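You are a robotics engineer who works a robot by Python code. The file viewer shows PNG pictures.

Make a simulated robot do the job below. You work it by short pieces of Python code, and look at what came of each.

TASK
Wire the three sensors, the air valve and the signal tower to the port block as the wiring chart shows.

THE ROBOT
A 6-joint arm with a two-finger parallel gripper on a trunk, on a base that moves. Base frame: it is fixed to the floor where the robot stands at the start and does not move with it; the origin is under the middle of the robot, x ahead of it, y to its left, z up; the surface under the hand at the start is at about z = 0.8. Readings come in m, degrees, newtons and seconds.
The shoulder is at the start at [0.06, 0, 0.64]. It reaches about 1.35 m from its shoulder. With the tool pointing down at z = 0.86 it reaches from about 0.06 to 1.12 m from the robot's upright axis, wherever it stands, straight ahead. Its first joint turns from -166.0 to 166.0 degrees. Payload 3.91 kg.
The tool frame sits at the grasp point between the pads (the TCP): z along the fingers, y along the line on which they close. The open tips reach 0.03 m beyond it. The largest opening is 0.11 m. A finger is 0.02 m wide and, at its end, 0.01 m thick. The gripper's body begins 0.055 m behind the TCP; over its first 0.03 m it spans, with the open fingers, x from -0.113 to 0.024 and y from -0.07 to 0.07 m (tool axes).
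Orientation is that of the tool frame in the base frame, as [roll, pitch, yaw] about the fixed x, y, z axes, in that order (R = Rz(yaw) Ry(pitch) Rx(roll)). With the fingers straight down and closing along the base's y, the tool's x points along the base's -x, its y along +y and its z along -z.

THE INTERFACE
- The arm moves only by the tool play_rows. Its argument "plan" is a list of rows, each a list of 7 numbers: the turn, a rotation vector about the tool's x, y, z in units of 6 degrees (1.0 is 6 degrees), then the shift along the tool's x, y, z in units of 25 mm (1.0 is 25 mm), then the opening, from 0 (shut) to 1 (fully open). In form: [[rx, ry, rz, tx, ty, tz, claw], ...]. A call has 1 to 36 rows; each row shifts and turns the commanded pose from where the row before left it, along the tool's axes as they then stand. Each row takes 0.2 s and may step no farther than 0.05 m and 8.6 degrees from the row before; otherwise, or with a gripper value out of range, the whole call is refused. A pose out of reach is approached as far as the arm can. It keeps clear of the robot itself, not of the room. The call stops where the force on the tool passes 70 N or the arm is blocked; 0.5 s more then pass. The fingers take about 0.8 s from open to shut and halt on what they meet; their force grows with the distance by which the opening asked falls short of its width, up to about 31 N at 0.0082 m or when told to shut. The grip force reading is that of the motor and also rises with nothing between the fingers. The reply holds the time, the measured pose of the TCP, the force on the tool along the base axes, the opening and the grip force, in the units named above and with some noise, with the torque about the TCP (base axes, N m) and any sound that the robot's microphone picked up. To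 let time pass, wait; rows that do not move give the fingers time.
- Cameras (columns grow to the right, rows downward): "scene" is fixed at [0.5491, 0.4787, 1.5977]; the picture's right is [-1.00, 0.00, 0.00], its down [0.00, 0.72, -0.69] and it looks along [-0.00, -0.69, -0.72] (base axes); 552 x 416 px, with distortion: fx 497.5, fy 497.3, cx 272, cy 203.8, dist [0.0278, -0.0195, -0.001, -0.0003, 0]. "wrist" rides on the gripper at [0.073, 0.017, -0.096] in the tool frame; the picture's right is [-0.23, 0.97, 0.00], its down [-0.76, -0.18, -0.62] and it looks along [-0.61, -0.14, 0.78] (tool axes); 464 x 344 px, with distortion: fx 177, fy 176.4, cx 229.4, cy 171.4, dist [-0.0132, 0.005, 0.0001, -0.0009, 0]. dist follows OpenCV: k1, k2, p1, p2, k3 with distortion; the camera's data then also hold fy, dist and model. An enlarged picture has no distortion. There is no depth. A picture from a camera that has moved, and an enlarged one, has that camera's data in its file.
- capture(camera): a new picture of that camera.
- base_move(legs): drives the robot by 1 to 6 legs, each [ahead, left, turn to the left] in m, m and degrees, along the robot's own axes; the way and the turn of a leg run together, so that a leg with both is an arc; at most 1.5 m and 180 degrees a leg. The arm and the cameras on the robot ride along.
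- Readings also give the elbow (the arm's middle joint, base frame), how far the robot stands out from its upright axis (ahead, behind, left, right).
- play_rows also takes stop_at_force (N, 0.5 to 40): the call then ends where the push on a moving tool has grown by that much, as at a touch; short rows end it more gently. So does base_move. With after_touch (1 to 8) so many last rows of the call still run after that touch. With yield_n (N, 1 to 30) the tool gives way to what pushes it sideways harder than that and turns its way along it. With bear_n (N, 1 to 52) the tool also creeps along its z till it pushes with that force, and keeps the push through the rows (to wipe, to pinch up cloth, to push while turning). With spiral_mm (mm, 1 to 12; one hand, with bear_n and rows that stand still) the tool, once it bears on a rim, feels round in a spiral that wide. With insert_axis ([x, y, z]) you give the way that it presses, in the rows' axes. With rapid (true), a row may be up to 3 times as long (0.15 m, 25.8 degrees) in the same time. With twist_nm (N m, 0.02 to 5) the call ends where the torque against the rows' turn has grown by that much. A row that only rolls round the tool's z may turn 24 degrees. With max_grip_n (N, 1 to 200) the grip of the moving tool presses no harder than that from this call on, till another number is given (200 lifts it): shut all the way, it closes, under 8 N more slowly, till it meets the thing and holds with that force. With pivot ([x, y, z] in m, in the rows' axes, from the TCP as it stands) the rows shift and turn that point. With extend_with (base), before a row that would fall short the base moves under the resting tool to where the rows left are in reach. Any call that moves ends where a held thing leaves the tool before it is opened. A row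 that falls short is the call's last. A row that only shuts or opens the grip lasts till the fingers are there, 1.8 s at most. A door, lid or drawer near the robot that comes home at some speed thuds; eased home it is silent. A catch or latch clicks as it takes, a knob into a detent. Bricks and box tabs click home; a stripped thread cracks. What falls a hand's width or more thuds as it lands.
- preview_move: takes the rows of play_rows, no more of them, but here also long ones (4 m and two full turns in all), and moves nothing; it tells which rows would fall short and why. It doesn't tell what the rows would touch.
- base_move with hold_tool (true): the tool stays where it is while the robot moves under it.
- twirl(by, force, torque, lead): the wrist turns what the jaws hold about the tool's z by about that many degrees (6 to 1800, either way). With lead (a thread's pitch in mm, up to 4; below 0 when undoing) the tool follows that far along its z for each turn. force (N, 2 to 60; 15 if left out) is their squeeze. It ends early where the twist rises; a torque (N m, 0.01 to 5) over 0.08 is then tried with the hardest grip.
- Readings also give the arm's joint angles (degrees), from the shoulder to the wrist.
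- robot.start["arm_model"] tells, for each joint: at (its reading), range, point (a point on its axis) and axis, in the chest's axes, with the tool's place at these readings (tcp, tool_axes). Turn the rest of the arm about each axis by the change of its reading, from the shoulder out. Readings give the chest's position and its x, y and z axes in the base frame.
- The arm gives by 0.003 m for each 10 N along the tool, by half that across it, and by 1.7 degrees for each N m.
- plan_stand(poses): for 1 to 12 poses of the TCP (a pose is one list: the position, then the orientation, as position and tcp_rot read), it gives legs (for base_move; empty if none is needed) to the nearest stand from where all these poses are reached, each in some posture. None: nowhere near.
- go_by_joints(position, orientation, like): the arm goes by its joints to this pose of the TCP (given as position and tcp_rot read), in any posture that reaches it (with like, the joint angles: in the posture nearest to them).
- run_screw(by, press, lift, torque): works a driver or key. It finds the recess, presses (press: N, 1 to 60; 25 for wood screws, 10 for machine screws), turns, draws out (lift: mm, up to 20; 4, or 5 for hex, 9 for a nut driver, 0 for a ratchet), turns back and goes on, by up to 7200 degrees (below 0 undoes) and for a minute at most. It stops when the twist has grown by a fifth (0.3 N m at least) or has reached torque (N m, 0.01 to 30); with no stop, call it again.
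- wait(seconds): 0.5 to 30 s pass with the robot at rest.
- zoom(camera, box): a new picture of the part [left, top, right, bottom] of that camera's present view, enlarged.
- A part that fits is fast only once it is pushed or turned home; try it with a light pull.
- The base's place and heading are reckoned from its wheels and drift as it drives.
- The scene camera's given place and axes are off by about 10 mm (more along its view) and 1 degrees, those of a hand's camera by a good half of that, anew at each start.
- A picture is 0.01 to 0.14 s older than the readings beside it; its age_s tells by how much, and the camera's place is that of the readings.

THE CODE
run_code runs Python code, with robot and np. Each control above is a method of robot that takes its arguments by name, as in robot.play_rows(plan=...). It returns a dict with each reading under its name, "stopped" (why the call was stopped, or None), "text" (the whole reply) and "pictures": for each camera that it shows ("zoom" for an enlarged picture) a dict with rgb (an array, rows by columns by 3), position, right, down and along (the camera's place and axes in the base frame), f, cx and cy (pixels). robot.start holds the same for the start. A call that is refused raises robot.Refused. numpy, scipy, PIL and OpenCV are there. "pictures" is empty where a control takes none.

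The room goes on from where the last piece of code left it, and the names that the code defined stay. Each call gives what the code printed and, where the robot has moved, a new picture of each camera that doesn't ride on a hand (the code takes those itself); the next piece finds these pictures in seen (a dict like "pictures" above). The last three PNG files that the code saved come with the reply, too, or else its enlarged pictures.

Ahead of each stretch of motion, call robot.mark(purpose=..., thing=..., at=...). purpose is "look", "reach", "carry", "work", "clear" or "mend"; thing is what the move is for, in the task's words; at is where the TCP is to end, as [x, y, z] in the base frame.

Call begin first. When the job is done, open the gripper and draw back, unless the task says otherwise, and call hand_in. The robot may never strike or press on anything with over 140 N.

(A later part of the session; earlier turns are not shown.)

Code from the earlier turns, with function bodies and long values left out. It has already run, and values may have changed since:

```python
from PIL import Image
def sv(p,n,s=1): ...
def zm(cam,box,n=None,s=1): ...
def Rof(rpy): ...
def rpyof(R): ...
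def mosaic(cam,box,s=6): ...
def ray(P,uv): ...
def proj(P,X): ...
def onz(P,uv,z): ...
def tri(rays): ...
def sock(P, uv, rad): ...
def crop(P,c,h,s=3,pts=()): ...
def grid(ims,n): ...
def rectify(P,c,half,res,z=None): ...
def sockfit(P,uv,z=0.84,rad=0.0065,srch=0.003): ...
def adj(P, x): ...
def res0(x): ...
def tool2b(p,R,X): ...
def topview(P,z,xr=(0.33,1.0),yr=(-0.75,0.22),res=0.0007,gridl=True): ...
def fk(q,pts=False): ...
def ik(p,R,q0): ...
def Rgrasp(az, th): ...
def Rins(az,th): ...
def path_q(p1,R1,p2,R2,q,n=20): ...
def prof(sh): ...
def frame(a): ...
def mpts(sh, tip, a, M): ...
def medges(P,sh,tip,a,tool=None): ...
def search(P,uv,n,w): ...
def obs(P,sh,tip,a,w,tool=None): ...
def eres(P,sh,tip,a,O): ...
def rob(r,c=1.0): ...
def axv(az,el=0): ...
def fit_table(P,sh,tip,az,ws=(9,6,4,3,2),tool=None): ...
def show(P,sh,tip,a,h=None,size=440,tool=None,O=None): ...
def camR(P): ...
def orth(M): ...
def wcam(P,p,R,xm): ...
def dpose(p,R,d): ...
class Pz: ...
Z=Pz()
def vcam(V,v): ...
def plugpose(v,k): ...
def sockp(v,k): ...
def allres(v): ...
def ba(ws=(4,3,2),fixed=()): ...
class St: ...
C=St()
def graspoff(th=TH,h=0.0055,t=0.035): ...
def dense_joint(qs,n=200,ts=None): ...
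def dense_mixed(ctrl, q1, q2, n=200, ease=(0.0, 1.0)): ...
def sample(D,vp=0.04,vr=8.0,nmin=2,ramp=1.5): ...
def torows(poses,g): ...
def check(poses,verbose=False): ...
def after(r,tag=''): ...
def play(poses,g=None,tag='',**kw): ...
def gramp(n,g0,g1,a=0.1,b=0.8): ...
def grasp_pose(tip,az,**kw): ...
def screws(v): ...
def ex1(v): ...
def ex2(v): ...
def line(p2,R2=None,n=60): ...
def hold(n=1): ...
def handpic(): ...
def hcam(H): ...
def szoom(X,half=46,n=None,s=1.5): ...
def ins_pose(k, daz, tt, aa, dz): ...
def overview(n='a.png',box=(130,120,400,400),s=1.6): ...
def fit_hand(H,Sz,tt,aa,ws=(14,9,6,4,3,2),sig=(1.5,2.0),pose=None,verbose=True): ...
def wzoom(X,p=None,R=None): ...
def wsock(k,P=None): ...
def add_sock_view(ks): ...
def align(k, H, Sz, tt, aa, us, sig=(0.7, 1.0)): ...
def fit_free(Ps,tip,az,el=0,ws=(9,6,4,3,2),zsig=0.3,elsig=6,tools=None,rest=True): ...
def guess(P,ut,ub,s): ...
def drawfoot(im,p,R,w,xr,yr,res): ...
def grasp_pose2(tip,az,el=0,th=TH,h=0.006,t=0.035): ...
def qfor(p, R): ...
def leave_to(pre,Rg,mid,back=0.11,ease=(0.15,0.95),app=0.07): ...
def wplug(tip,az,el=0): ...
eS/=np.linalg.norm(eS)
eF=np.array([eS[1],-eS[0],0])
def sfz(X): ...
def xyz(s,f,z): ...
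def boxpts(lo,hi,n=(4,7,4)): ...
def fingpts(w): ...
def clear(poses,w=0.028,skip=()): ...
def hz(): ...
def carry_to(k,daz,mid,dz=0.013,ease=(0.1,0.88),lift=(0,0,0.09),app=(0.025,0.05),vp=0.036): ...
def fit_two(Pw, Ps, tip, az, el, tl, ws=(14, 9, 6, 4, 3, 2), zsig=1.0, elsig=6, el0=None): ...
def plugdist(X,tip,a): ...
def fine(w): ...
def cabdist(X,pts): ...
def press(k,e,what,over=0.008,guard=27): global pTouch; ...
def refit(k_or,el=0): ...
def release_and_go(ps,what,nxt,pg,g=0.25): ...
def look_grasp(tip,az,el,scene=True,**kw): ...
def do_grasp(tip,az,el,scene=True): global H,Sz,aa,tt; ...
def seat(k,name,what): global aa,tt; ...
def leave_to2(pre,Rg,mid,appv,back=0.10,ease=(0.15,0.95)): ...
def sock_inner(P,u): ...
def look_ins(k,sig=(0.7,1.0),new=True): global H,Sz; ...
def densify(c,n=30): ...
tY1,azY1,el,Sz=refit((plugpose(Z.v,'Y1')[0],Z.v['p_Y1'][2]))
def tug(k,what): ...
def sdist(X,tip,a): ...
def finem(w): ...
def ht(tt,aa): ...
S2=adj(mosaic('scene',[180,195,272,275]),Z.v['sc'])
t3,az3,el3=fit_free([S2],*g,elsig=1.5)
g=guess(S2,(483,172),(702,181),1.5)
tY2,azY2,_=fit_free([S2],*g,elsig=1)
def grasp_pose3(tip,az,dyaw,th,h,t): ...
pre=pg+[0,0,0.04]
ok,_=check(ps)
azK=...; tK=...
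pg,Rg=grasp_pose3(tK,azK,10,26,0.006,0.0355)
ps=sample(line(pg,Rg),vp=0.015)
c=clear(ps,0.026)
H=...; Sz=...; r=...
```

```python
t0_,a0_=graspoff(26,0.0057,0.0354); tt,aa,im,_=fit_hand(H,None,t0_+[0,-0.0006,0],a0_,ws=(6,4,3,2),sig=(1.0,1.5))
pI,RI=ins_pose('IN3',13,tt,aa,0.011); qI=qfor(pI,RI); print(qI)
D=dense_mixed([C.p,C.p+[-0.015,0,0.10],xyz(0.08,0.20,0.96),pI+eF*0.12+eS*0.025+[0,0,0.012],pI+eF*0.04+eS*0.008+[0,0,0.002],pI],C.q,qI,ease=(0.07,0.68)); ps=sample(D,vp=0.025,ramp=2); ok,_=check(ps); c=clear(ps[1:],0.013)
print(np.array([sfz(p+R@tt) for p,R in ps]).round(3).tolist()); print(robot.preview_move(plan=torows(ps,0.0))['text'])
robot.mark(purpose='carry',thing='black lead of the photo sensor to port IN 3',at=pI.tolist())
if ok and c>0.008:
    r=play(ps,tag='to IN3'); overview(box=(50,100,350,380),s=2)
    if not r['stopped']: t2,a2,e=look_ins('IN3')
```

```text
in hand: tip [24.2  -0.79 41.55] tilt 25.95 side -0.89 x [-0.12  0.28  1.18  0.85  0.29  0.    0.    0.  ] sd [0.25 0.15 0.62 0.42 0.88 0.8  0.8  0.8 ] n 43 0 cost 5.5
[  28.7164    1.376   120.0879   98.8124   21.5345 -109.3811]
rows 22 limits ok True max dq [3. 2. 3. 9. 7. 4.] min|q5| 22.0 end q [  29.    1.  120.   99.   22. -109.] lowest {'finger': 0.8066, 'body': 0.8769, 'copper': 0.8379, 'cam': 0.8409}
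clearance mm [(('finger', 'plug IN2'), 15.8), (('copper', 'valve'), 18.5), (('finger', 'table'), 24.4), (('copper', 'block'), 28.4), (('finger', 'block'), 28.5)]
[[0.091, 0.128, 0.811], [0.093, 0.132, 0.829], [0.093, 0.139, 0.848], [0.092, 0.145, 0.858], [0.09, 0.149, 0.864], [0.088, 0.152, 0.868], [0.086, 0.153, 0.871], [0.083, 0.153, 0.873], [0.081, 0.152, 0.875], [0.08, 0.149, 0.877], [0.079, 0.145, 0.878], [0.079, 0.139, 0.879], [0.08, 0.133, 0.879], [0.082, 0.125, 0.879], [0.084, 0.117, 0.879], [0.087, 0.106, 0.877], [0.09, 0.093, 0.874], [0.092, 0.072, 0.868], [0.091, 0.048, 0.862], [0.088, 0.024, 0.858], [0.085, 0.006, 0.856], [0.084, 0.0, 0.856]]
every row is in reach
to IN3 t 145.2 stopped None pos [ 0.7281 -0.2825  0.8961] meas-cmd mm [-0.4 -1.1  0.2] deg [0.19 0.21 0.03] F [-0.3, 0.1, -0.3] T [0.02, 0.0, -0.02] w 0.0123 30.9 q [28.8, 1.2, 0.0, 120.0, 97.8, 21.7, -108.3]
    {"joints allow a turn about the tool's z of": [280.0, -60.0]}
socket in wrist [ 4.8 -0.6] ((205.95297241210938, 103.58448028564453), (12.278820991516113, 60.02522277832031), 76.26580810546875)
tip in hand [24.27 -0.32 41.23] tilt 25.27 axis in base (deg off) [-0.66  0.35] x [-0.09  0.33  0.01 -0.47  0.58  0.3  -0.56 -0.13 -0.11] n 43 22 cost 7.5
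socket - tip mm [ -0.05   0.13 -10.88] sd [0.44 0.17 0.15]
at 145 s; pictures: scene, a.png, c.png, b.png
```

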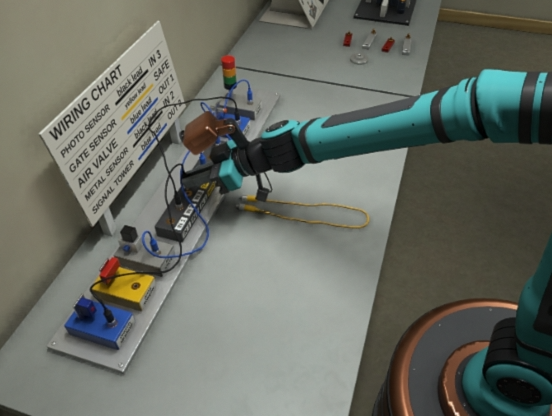

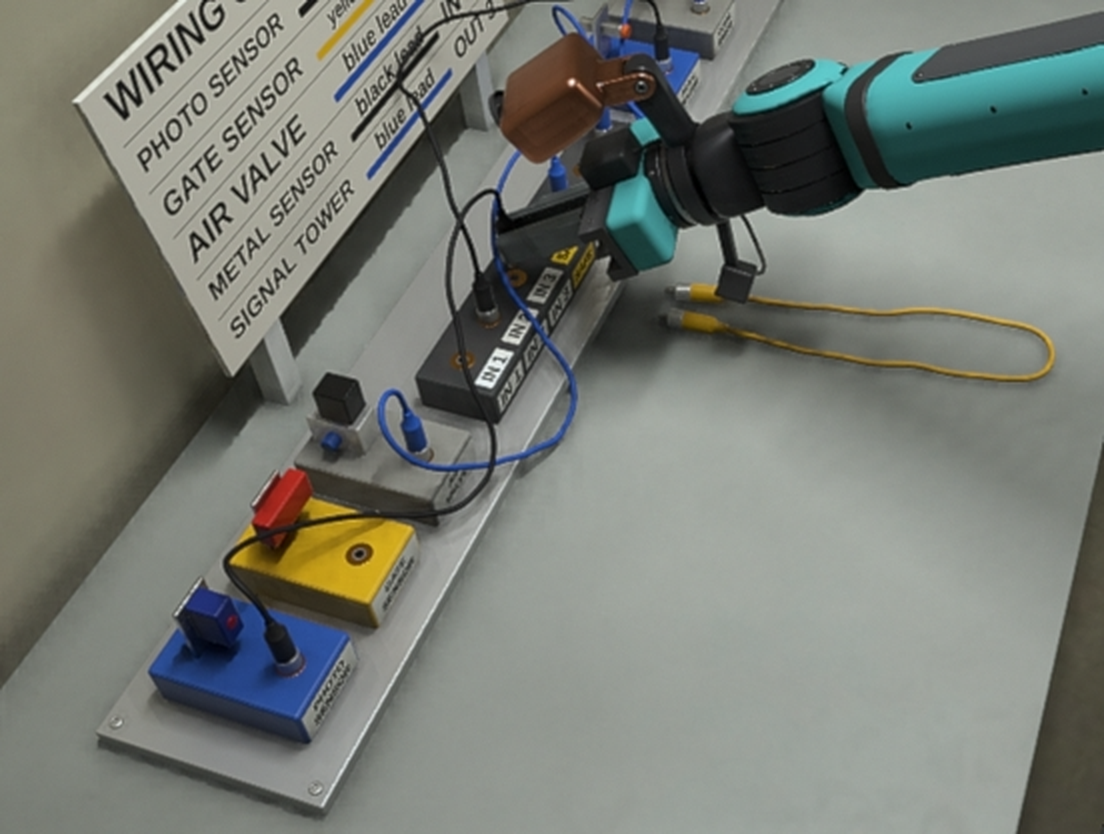

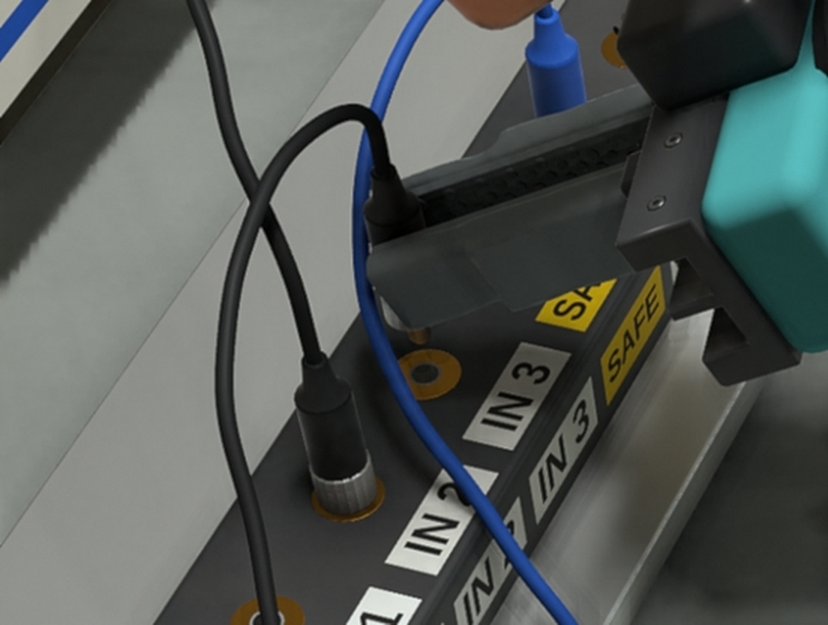

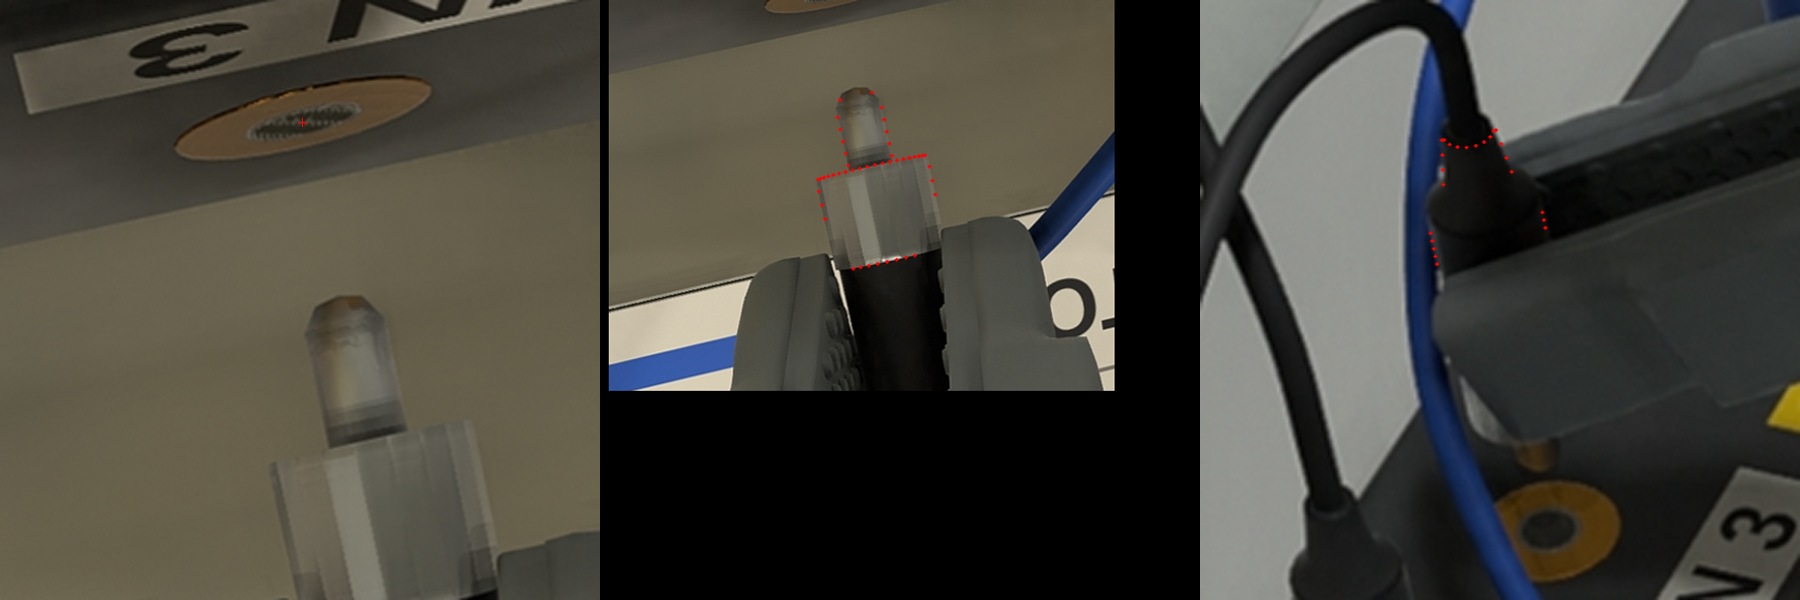

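```python
print(seat('IN3','port IN 3','black lead'))
S2=adj(mosaic('scene',[220,180,312,250]),Z.v['sc']); sv(S2,'b.png',1.5)
S3=adj(mosaic('scene',[70,225,200,335]),Z.v['sc']); sv(S3,'c.png',1.4)
```

```text
press t 147.3 stopped None pos [ 0.7285 -0.2812  0.8751] meas-cmd mm [0.1 0.  7.7] deg [-0.05 -0.97  0.05] F [2.1, -0.6, 17.3] T [-0.12, -0.55, -0.01] w 0.0123 30.5 q [28.9, 2.3, 0.0, 121.7, 107.5, 22.8, -118.4]
    {"joints allow a turn about the tool's z of": [290.0, -50.0], 'heard': 'snap'}
depth [-0.1 -0.   9.9]
tug t 148.1 stopped None pos [ 0.7289 -0.2826  0.874 ] meas-cmd mm [ 0.5 -1.4 -3.6] deg [0.21 0.41 0.13] F [0.3, -1.5, -5.8] T [-0.02, 0.1, 0.02] w 0.0123 31.0 q [28.8, 2.1, 0.0, 121.2, 102.6, 21.9, -113.6]
    {'mean force': [0.16, -0.2, -3.96], "joints allow a turn about the tool's z of": [280.0, -60.0]}
depth [-0.5  1.4 11. ]
True
at 148 s; pictures: scene, a.png, b.png, c.png
```

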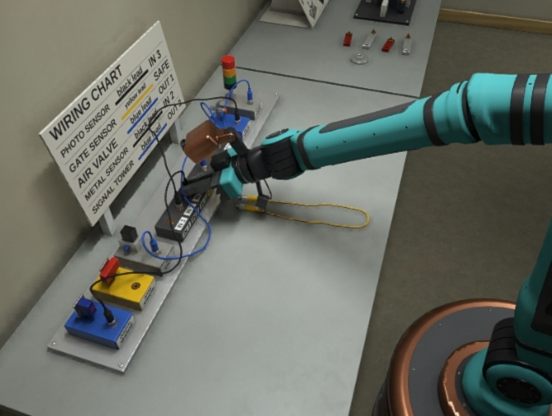

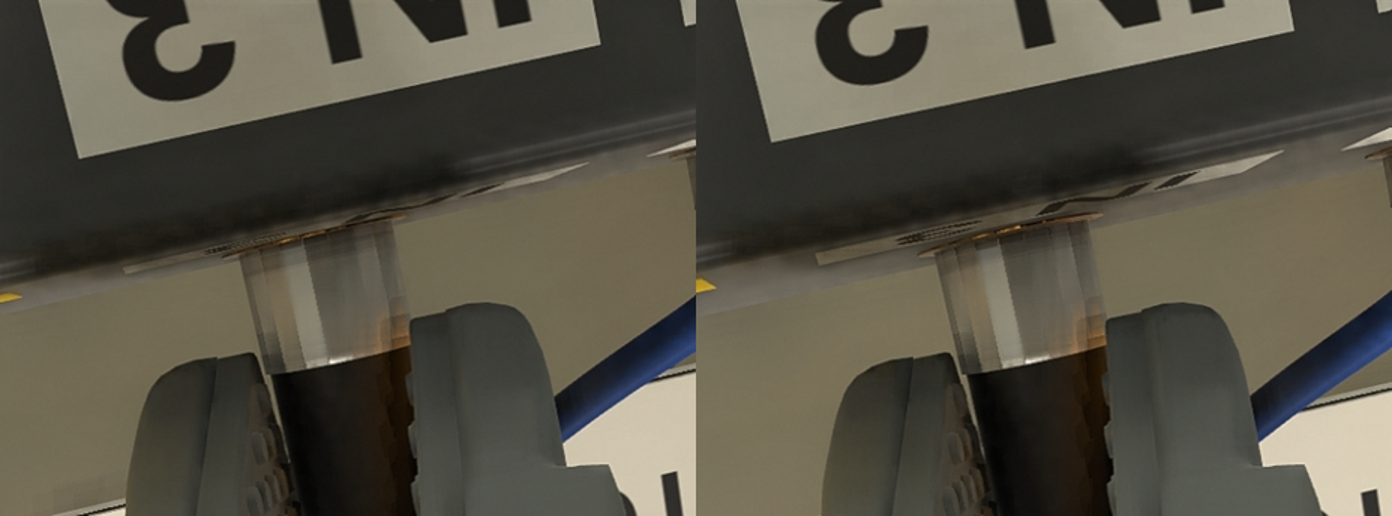

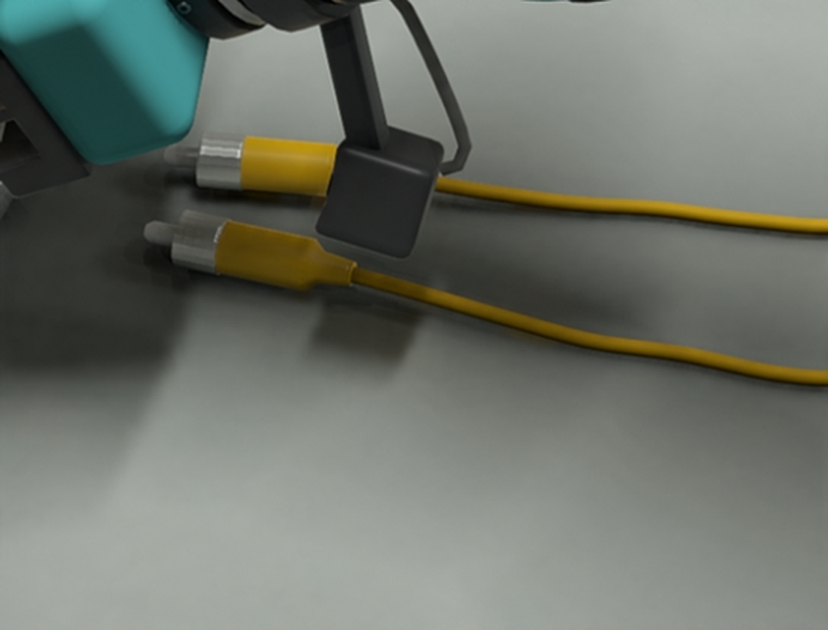

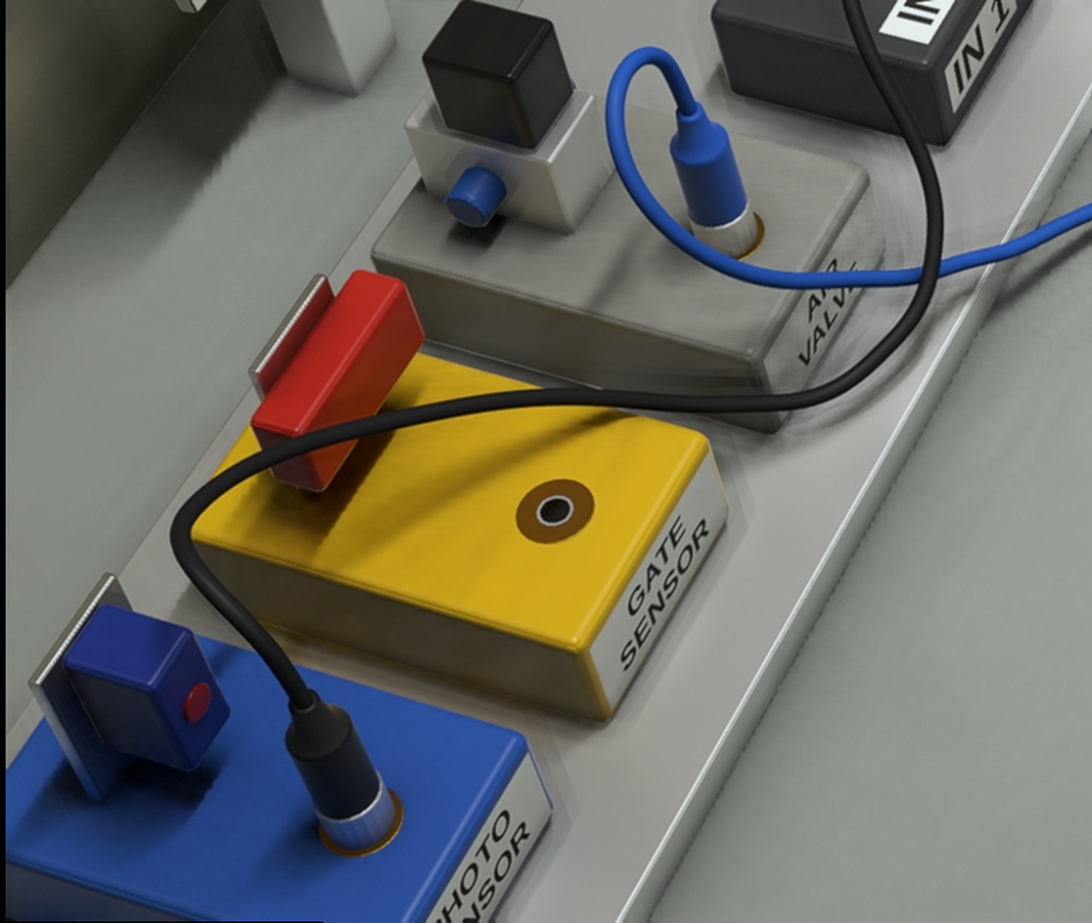

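```python
g=guess(S2,(144,231),(355,273),1.5); tY2,azY2,_=fit_free([S2],*g,elsig=1)
tY1,azY1,_=fit_free([S2],tY1,azY1,elsig=1,ws=(6,4,3,2))
Image.fromarray(np.hstack([show(S2,Z.v['sh'],tY1,axv(azY1),size=500),show(S2,Z.v['sh'],tY2,axv(azY2),size=500)])).save('b.png')
GP=dict(th=30,h=0.006,t=0.035)
pg,Rg=grasp_pose2(tY2,azY2,0,**GP); print([round(float(sdist(tool2b(pg,Rg,finem(w)),tY1,axv(azY1)))*1e3,1) for w in (0.016,0.019,0.022,0.026)],Rg[:,1]); clear([(pg,Rg)])
pre=pg-Rg[:,2]*0.04
ps=leave_to2(pre,Rg,[xyz(0.12,0.17,0.99)],-Rg[:,2]*0.07,back=0.12,ease=(0.17,0.92)); ok,_=check(ps,True); c=clear(ps[1:])
print(robot.preview_move(plan=torows(ps,0.2))['text'])
```

```text
tip [ 654.  -283.   807.1] az -16.3 el 0.5 sd [0.2  0.36 0.33 0.82 0.83] cost 7.3 [100]
tip [ 650.3 -308.8  807. ] az -8.2 el -0.1 sd [0.2  0.45 0.34 1.08 0.93] cost 8.5 [91]
[5.1, 3.7, 2.4, 0.6] [-0.2815 -0.9596  0.    ]
clearance mm [(('finger', 'table'), 1.0), (('copper', 'table'), 18.2), (('finger', 'board'), 45.2), (('body', 'table'), 67.6), (('finger', 'block'), 73.2)]
q [ 28.4828  -6.3607 121.4671  10.3314  35.8979 161.0508]
[ 0.717 -0.28   0.883] [  29.    1.  122.  102.   22. -113.] {'finger': np.float64(0.861), 'body': np.float64(0.885), 'copper': np.float64(0.97), 'cam': np.float64(0.828)}
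[ 0.683 -0.277  0.902] [  31.   -3.  124.   96.   23. -108.] {'finger': np.float64(0.88), 'body': np.float64(0.904), 'copper': np.float64(0.988), 'cam': np.float64(0.847)}
[ 0.658 -0.274  0.917] [ 32.  -6. 125.  90.  25. -98.] {'finger': np.float64(0.893), 'body': np.float64(0.915), 'copper': np.float64(1.0), 'cam': np.float64(0.863)}
[ 0.646 -0.273  0.925] [ 33.  -7. 125.  85.  26. -86.] {'finger': np.float64(0.897), 'body': np.float64(0.915), 'copper': np.float64(1.0), 'cam': np.float64(0.873)}
[ 0.637 -0.272  0.93 ] [ 34.  -8. 125.  80.  28. -74.] {'finger': np.float64(0.899), 'body': np.float64(0.914), 'copper': np.float64(0.997), 'cam': np.float64(0.884)}
[ 0.629 -0.271  0.934] [ 34.  -8. 125.  77.  30. -63.] {'finger': np.float64(0.9), 'body': np.float64(0.913), 'copper': np.float64(0.993), 'cam': np.float64(0.895)}
[ 0.622 -0.27   0.937] [ 35.  -9. 124.  73.  31. -52.] {'finger': np.float64(0.901), 'body': np.float64(0.912), 'copper': np.float64(0.987), 'cam': np.float64(0.906)}
[ 0.617 -0.269  0.94 ] [ 35.  -9. 124.  70.  33. -42.] {'finger': np.float64(0.901), 'body': np.float64(0.912), 'copper': np.float64(0.98), 'cam': np.float64(0.919)}
[ 0.612 -0.268  0.942] [ 36. -10. 124.  67.  34. -31.] {'finger': np.float64(0.902), 'body': np.float64(0.912), 'copper': np.float64(0.973), 'cam': np.float64(0.932)}
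[ 0.607 -0.267  0.943] [ 36. -10. 123.  64.  35. -21.] {'finger': np.float64(0.902), 'body': np.float64(0.913), 'copper': np.float64(0.965), 'cam': np.float64(0.945)}
[ 0.603 -0.267  0.944] [ 36. -10. 123.  61.  36. -11.] {'finger': np.float64(0.903), 'body': np.float64(0.916), 'copper': np.float64(0.958), 'cam': np.float64(0.958)}
[ 0.6   -0.266  0.945] [ 36. -10. 122.  58.  37.  -1.] {'finger': np.float64(0.903), 'body': np.float64(0.919), 'copper': np.float64(0.951), 'cam': np.float64(0.971)}
[ 0.597 -0.266  0.945] [ 36. -10. 122.  55.  38.   9.] {'finger': np.float64(0.903), 'body': np.float64(0.922), 'copper': np.float64(0.944), 'cam': np.float64(0.984)}
[ 0.594 -0.265  0.944] [ 36. -10. 122.  52.  39.  19.] {'finger': np.float64(0.903), 'body': np.float64(0.925), 'copper': np.float64(0.937), 'cam': np.float64(0.994)}
[ 0.591 -0.264  0.943] [ 36. -10. 121.  50.  39.  29.] {'finger': np.float64(0.902), 'body': np.float64(0.925), 'copper': np.float64(0.927), 'cam': np.float64(1.0)}
[ 0.589 -0.264  0.942] [ 36. -10. 121.  47.  40.  39.] {'finger': np.float64(0.9), 'body': np.float64(0.926), 'copper': np.float64(0.919), 'cam': np.float64(1.006)}
[ 0.587 -0.264  0.941] [ 36. -10. 121.  44.  40.  49.] {'finger': np.float64(0.898), 'body': np.float64(0.927), 'copper': np.float64(0.913), 'cam': np.float64(1.01)}
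[ 0.585 -0.263  0.939] [ 35. -10. 121.  41.  41.  59.] {'finger': np.float64(0.897), 'body': np.float64(0.929), 'copper': np.float64(0.907), 'cam': np.float64(1.014)}
[ 0.583 -0.263  0.936] [ 35. -10. 120.  38.  41.  69.] {'finger': np.float64(0.895), 'body': np.float64(0.931), 'copper': np.float64(0.903), 'cam': np.float64(1.016)}
[ 0.582 -0.262  0.933] [ 34. -10. 120.  35.  41.  79.] {'finger': np.float64(0.893), 'body': np.float64(0.933), 'copper': np.float64(0.9), 'cam': np.float64(1.018)}
[ 0.581 -0.262  0.93 ] [ 34. -10. 120.  32.  41.  90.] {'finger': np.float64(0.891), 'body': np.float64(0.934), 'copper': np.float64(0.897), 'cam': np.float64(1.018)}
[ 0.58  -0.262  0.926] [ 33. -10. 120.  29.  41. 100.] {'finger': np.float64(0.888), 'body': np.float64(0.936), 'copper': np.float64(0.895), 'cam': np.float64(1.017)}
[ 0.58  -0.262  0.922] [ 33. -10. 120.  26.  41. 110.] {'finger': np.float64(0.885), 'body': np.float64(0.937), 'copper': np.float64(0.894), 'cam': np.float64(1.015)}
[ 0.58  -0.262  0.917] [ 32. -10. 120.  23.  41. 121.] {'finger': np.float64(0.881), 'body': np.float64(0.936), 'copper': np.float64(0.893), 'cam': np.float64(1.011)}
[ 0.58  -0.262  0.911] [ 31.  -9. 120.  20.  40. 131.] {'finger': np.float64(0.877), 'body': np.float64(0.935), 'copper': np.float64(0.891), 'cam': np.float64(1.006)}
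[ 0.582 -0.262  0.904] [ 30.  -9. 120.  16.  40. 142.] {'finger': np.float64(0.871), 'body': np.float64(0.933), 'copper': np.float64(0.888), 'cam': np.float64(1.0)}
[ 0.584 -0.263  0.895] [ 29.  -8. 121.  13.  39. 153.] {'finger': np.float64(0.863), 'body': np.float64(0.928), 'copper': np.float64(0.883), 'cam': np.float64(0.992)}
[ 0.589 -0.264  0.878] [ 29.  -7. 121.  10.  37. 161.] {'finger': np.float64(0.847), 'body': np.float64(0.914), 'copper': np.float64(0.869), 'cam': np.float64(0.975)}
[ 0.595 -0.266  0.867] [ 28.  -6. 121.  10.  36. 161.] {'finger': np.float64(0.836), 'body': np.float64(0.902), 'copper': np.float64(0.858), 'cam': np.float64(0.964)}
rows 29 limits ok True max dq [ 2.  4.  2.  6.  2. 12.] min|q5| 22.0 end q [ 28.  -6. 121.  10.  36. 161.] lowest {'finger': 0.8357, 'body': 0.8848, 'copper': 0.8579, 'cam': 0.8284}
clearance mm [(('finger', 'block'), 34.7), (('finger', 'table'), 35.6), (('finger', 'plug IN3'), 36.8), (('finger', 'plug IN2'), 46.0), (('cam', 'table'), 52.4)]
every row is in reach
at 148 s; pictures: scene, b.png
```

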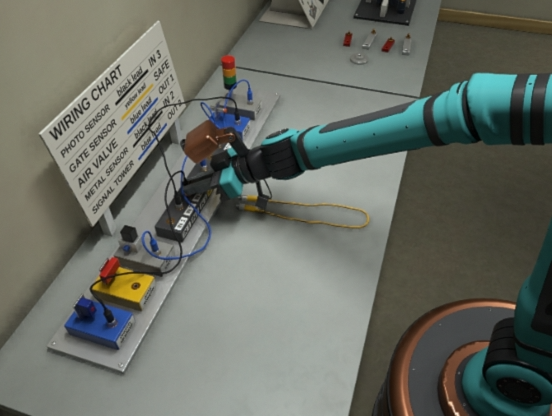

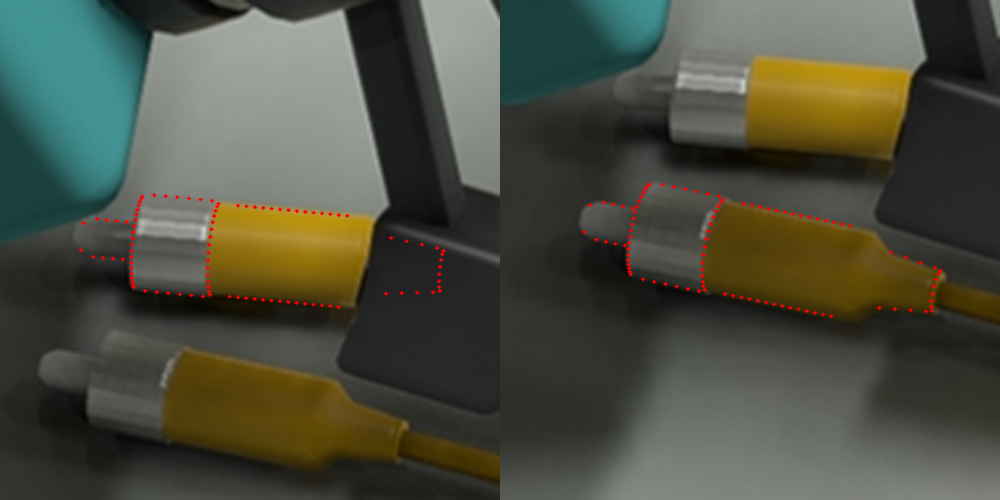

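```python
r=release_and_go(ps,'plug in port IN 3','first plug of the yellow lead',pg,g=0.19)
overview(box=(50,100,350,380),s=2)
tK,azK,elK=look_grasp(tY2,azY2,0,scene=False,elsig=1.0,zsig=0.5,ws=(12,8,5,3,2))
sv(robot.capture(camera='wrist')['pictures']['wrist'],'c.png',2)
```

```text
open t 149.9 stopped None pos [ 0.7292 -0.2805  0.8749] meas-cmd mm [ 0.8  0.7 -2.7] deg [0.25 0.71 0.13] F [-0.6, 0.0, 0.5] T [-0.03, 0.03, 0.0] w 0.0274 0.0 q [28.7, 2.1, 0.0, 121.1, 101.9, 21.8, -112.8]
    {'mean force': [0.14, 0.0, -0.69], "joints allow a turn about the tool's z of": [290.0, -60.0]}
pre t 156.2 stopped None pos [ 0.596  -0.2656  0.8674] meas-cmd mm [0.9 0.1 0.7] deg [-0.11  0.24 -0.45] F [0.3, 0.7, 0.3] T [0.01, 0.0, 0.01] w 0.0212 0.0 q [28.3, -6.5, 0.0, 121.2, 9.6, 36.3, 162.1]
    {"joints allow a turn about the tool's z of": [10.0, -330.0]}
tip [ 652.8 -282.1  806. ] az -16.3 el 0.0 shift [0.  0.  0.7] sd [0.16 0.09 0.66 0.18 0.81] cost 5.3 86 0
at 156 s; pictures: scene, a.png, b.png, c.png
```

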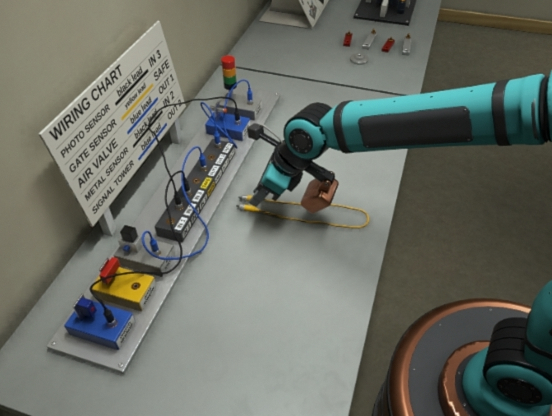

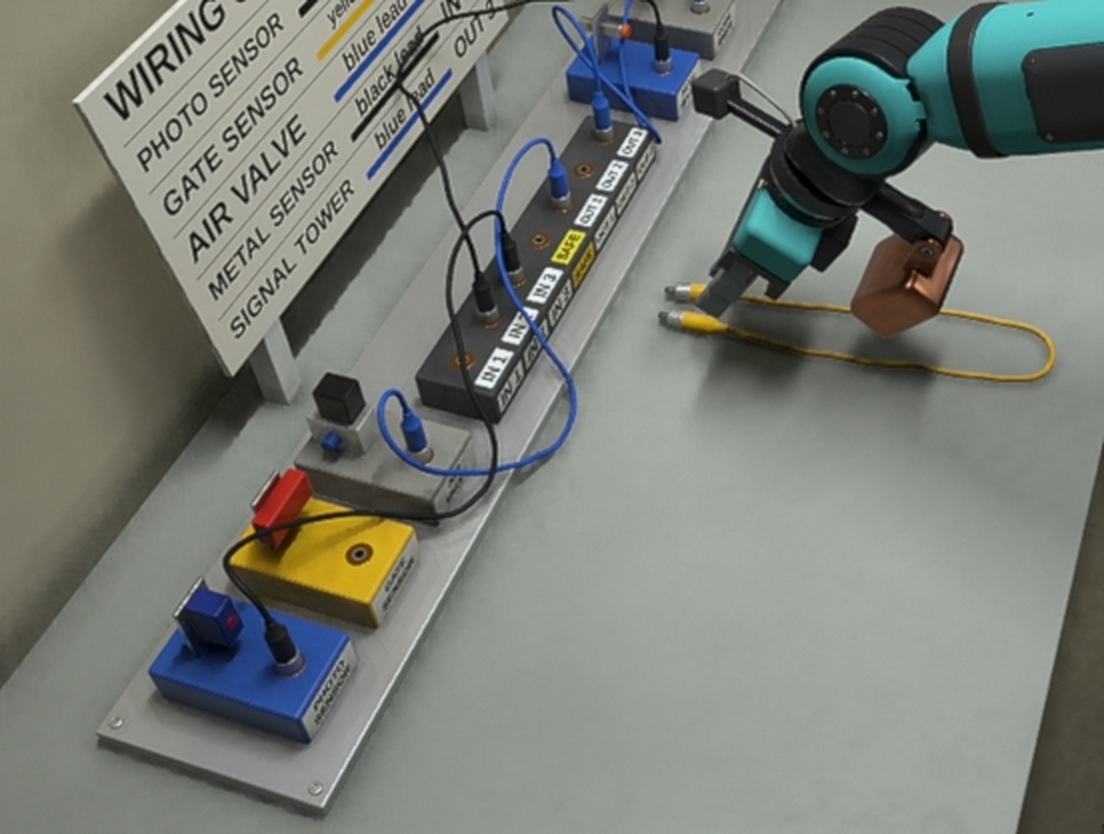

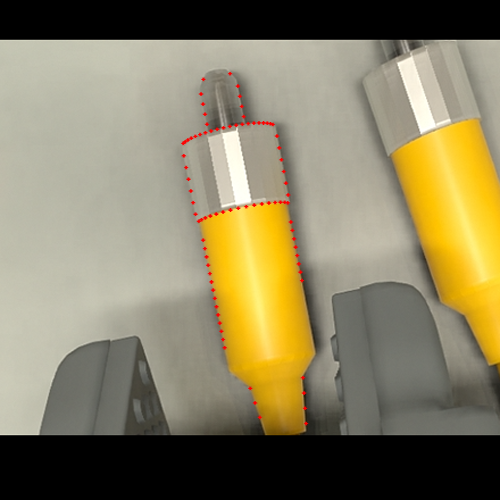

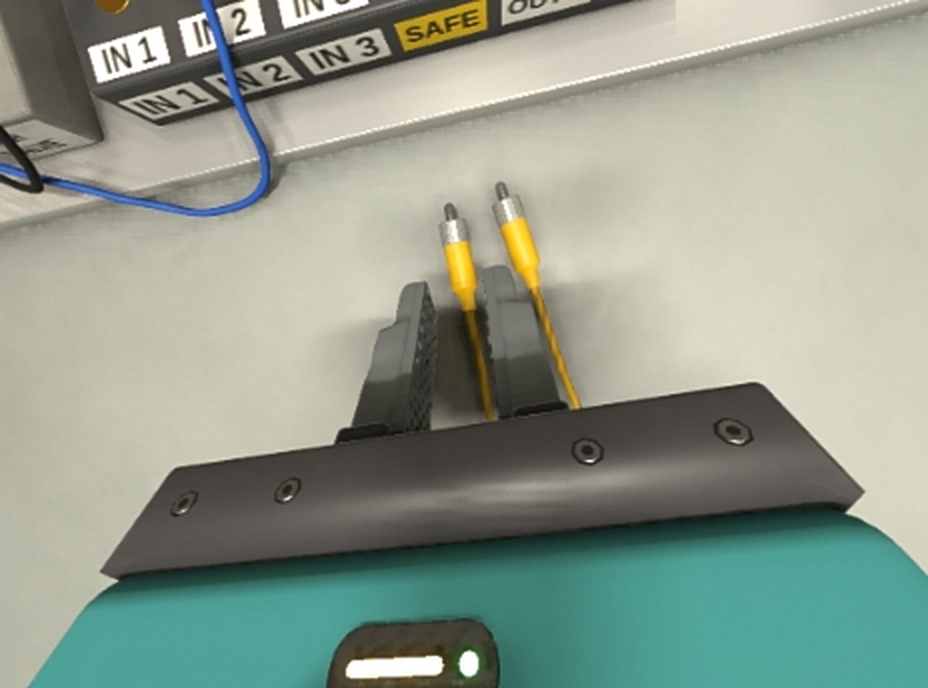

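```python
tK[2]=0.8066
okg=do_grasp(tK,azK,0,scene=True); print(okg)
if okg:
    pI,RI=ins_pose('gate',-4,tt,aa,0.012); qI=qfor(pI,RI); print(qI)
    D=dense_mixed([C.p,C.p+[-0.02,0.01,0.11],xyz(-0.02,0.33,0.96),xyz(-0.24,0.40,0.95),xyz(-0.21,0.20,0.93),pI+eF*0.05+[0,0,0.015],pI],C.q,qI,ease=(0.06,0.80)); ps=sample(D,vp=0.034,ramp=2); ok,_=check(ps); c=clear(ps[1:],0.013)
    print(np.array([sfz(p+R@tt) for p,R in ps]).round(3).tolist()); print(robot.preview_move(plan=torows(ps,0.0))['text'])
    robot.mark(purpose='carry',thing='yellow lead to the gate sensor',at=pI.tolist())
    if ok and c>0.008:
        r=play(ps,tag='to gate'); overview(box=(50,120,380,400),s=2)
        if not r['stopped']: t2,a2,e=look_ins('gate')
```

```text
rows 5 limits ok True max dq [0. 1. 0. 0. 1. 0.] min|q5| 32.0 end q [ 28.  -3. 122.  11.  32. 160.] lowest {'finger': 0.8006, 'body': 0.8672, 'copper': 0.8227, 'cam': 0.9284}
clearance mm [(('finger', 'table'), 0.5), (('copper', 'table'), 17.7), (('finger', 'board'), 46.6), (('body', 'table'), 67.1), (('finger', 'block'), 74.6)]
down t 158.4 stopped None pos [ 0.6128 -0.2691  0.8319] meas-cmd mm [-0.3  1.4  0.3] deg [-0.03  0.22 -0.27] F [1.0, -0.2, -0.1] T [-0.03, 0.02, 0.0] w 0.0212 0.1 q [27.9, -3.5, 0.0, 122.2, 10.3, 32.3, 161.3]
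    {"joints allow a turn about the tool's z of": [10.0, -330.0]}
shut t 158.9 stopped None pos [ 0.6127 -0.2694  0.8332] meas-cmd mm [-0.4  1.1  1.6] deg [-0.03  0.22 -0.37] F [-0.5, -0.4, -0.1] T [0.02, 0.02, 0.01] w 0.0123 30.9 q [27.9, -3.5, 0.0, 122.2, 10.3, 32.4, 161.4]
    {'mean force': [-0.49, -0.2, 0.08], "joints allow a turn about the tool's z of": [10.0, -330.0]}
in hand: tip [24.39  0.02 42.52] tilt 29.91 side 0.11 x [ 1.06 -0.04  0.25 -0.13  0.05 -0.06 -0.58  0.56] sd [0.25 0.13 0.64 0.41 0.75 0.18 0.63 0.64] n 48 34 cost 5.2
h 6.3 t 36.1
True
[ -3.3071   2.7389 116.7029 -82.3592  22.3473  95.1568]
rows 29 limits ok True max dq [4. 3. 2. 5. 4. 5.] min|q5| 22.0 end q [ -3.   3. 117. -82.  22.  95.] lowest {'finger': 0.8086, 'body': 0.8752, 'copper': 0.8307, 'cam': 0.8524}
clearance mm [(('finger', 'gatehead'), 21.5), (('finger', 'table'), 30.5), (('finger', 'gate'), 30.6), (('finger', 'photohead'), 42.7), (('finger', 'photo'), 43.0)]
[[0.114, 0.099, 0.815], [0.108, 0.108, 0.837], [0.093, 0.127, 0.86], [0.072, 0.148, 0.876], [0.05, 0.167, 0.887], [0.028, 0.184, 0.895], [0.006, 0.2, 0.9], [-0.014, 0.213, 0.904], [-0.035, 0.224, 0.906], [-0.054, 0.234, 0.907], [-0.072, 0.241, 0.908], [-0.089, 0.247, 0.908], [-0.105, 0.251, 0.907], [-0.119, 0.253, 0.906], [-0.133, 0.253, 0.904], [-0.145, 0.25, 0.902], [-0.155, 0.246, 0.9], [-0.164, 0.239, 0.898], [-0.171, 0.23, 0.895], [-0.177, 0.219, 0.893], [-0.181, 0.204, 0.89], [-0.184, 0.187, 0.887], [-0.184, 0.166, 0.884], [-0.183, 0.14, 0.88], [-0.178, 0.108, 0.876], [-0.174, 0.076, 0.87], [-0.168, 0.044, 0.865], [-0.164, 0.02, 0.859], [-0.164, 0.012, 0.857]]
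every row is in reach
to gate t 165.2 stopped None pos [ 0.7977 -0.0352  0.9001] meas-cmd mm [-0.7  0.2  0.8] deg [ 0.21  0.22 -0.3 ] F [0.1, 0.7, 0.0] T [-0.01, -0.02, 0.01] w 0.0123 31.3 q [-3.3, 2.4, 0.0, 116.6, -80.9, 22.5, 94.0]
    {"joints allow a turn about the tool's z of": [80.0, -260.0]}
socket in wrist None None
tip in hand [24.34  0.29 42.59] tilt 29.93 axis in base (deg off) [0.24 0.52] x [-0.04 -0.03  0.06 -0.54 -0.19 -0.08 -0.44  0.25  0.  ] n 47 23 cost 4.2
socket - tip mm [ -0.1    0.23 -12.26] sd [0.52 0.88 1.15]
at 165 s; pictures: scene, a.png, c.png, b.png
```

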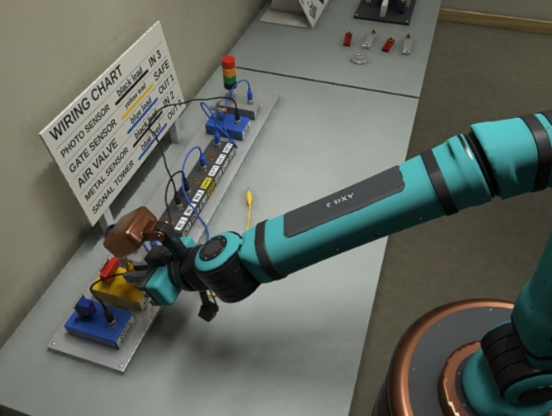

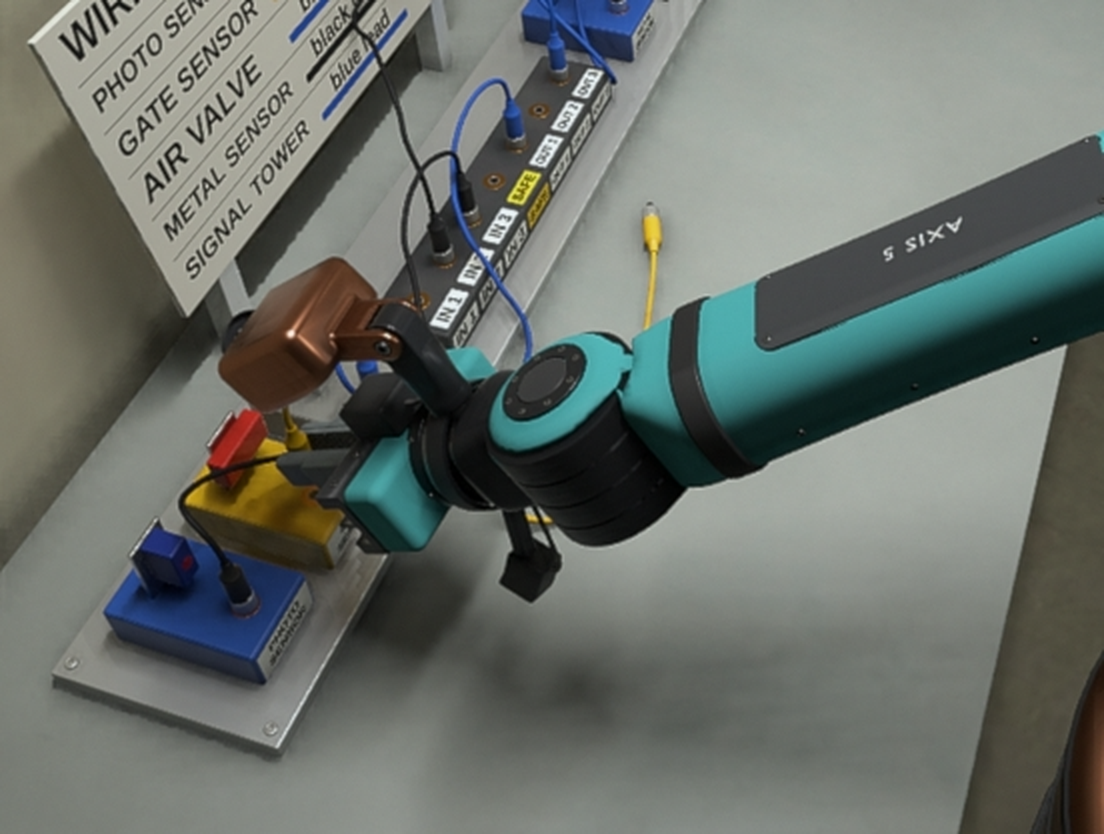

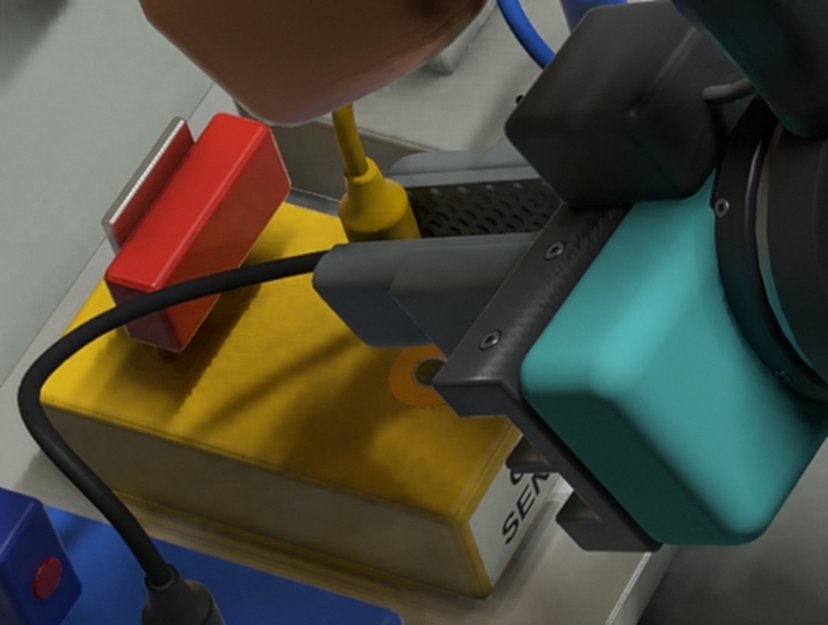

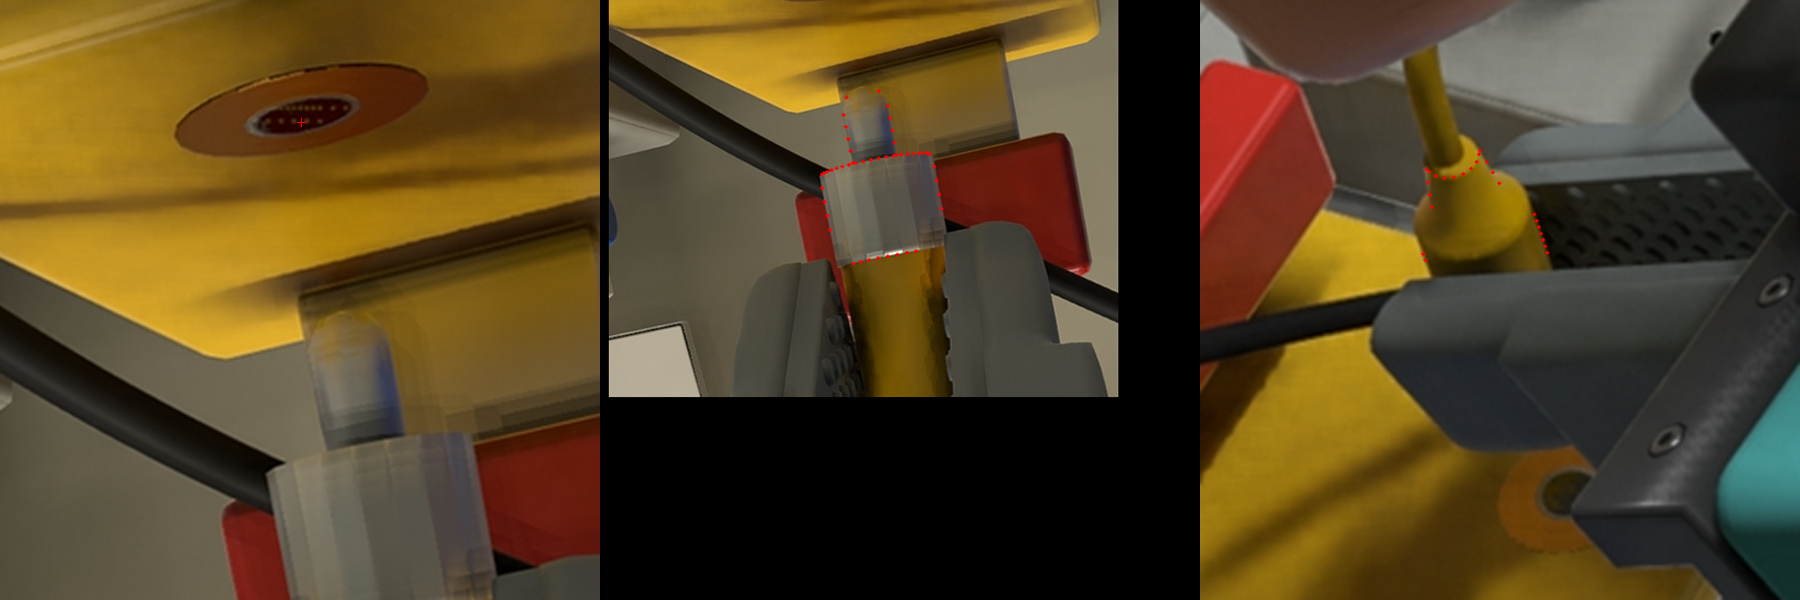

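```python
u=proj(wcam(H,C.p,C.R,Z.v['wm']),sockp(Z.v,'gate')); t2,a2,e,im=align('gate',H,Sz,tt,aa,u+[1.2,-3.3])
e[0]*=0.7
if np.linalg.norm(e[:2])<0.002: print(seat('gate','the gate sensor socket','yellow lead'))
S2=szoom(np.array([0.635,-0.31,0.807]),n='b.png',s=2)
sv(robot.capture(camera='wrist')['pictures']['wrist'],'c.png',2)
```

```text
tip in hand [24.35  0.31 42.58] tilt 29.89 axis in base (deg off) [0.24 0.64] x [-0.04 -0.07  0.07 -0.66 -0.18 -0.13 -0.25  0.35  0.05] n 47 23 cost 5.5
socket - tip mm [ -0.03  -0.01 -12.39] sd [0.39 0.28 0.17]
press t 167.2 stopped None pos [ 0.7989 -0.034   0.8763] meas-cmd mm [0.5 1.4 7. ] deg [-0.09 -0.51 -0.2 ] F [-1.2, -1.4, 16.4] T [-0.26, -0.33, -0.03] w 0.0123 31.1 q [-3.4, 3.6, 0.0, 118.2, -89.6, 22.6, 103.1]
    {"joints allow a turn about the tool's z of": [70.0, -270.0], 'heard': 'snap'}
depth [-0.5 -1.4 10.6]
tug t 168.1 stopped None pos [ 0.799  -0.0343  0.8778] meas-cmd mm [ 0.6  1.1 -1.7] deg [ 0.26  0.74 -0.16] F [-2.5, -0.4, -6.4] T [0.03, 0.21, -0.06] w 0.0123 31.0 q [-3.3, 3.5, 0.0, 117.7, -84.9, 22.3, 98.3]
    {'mean force': [-3.26, -0.6, -3.22], "joints allow a turn about the tool's z of": [70.0, -270.0]}
depth [-0.6 -1.1  9.1]
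True
at 168 s; pictures: scene, a.png, b.png, c.png
```

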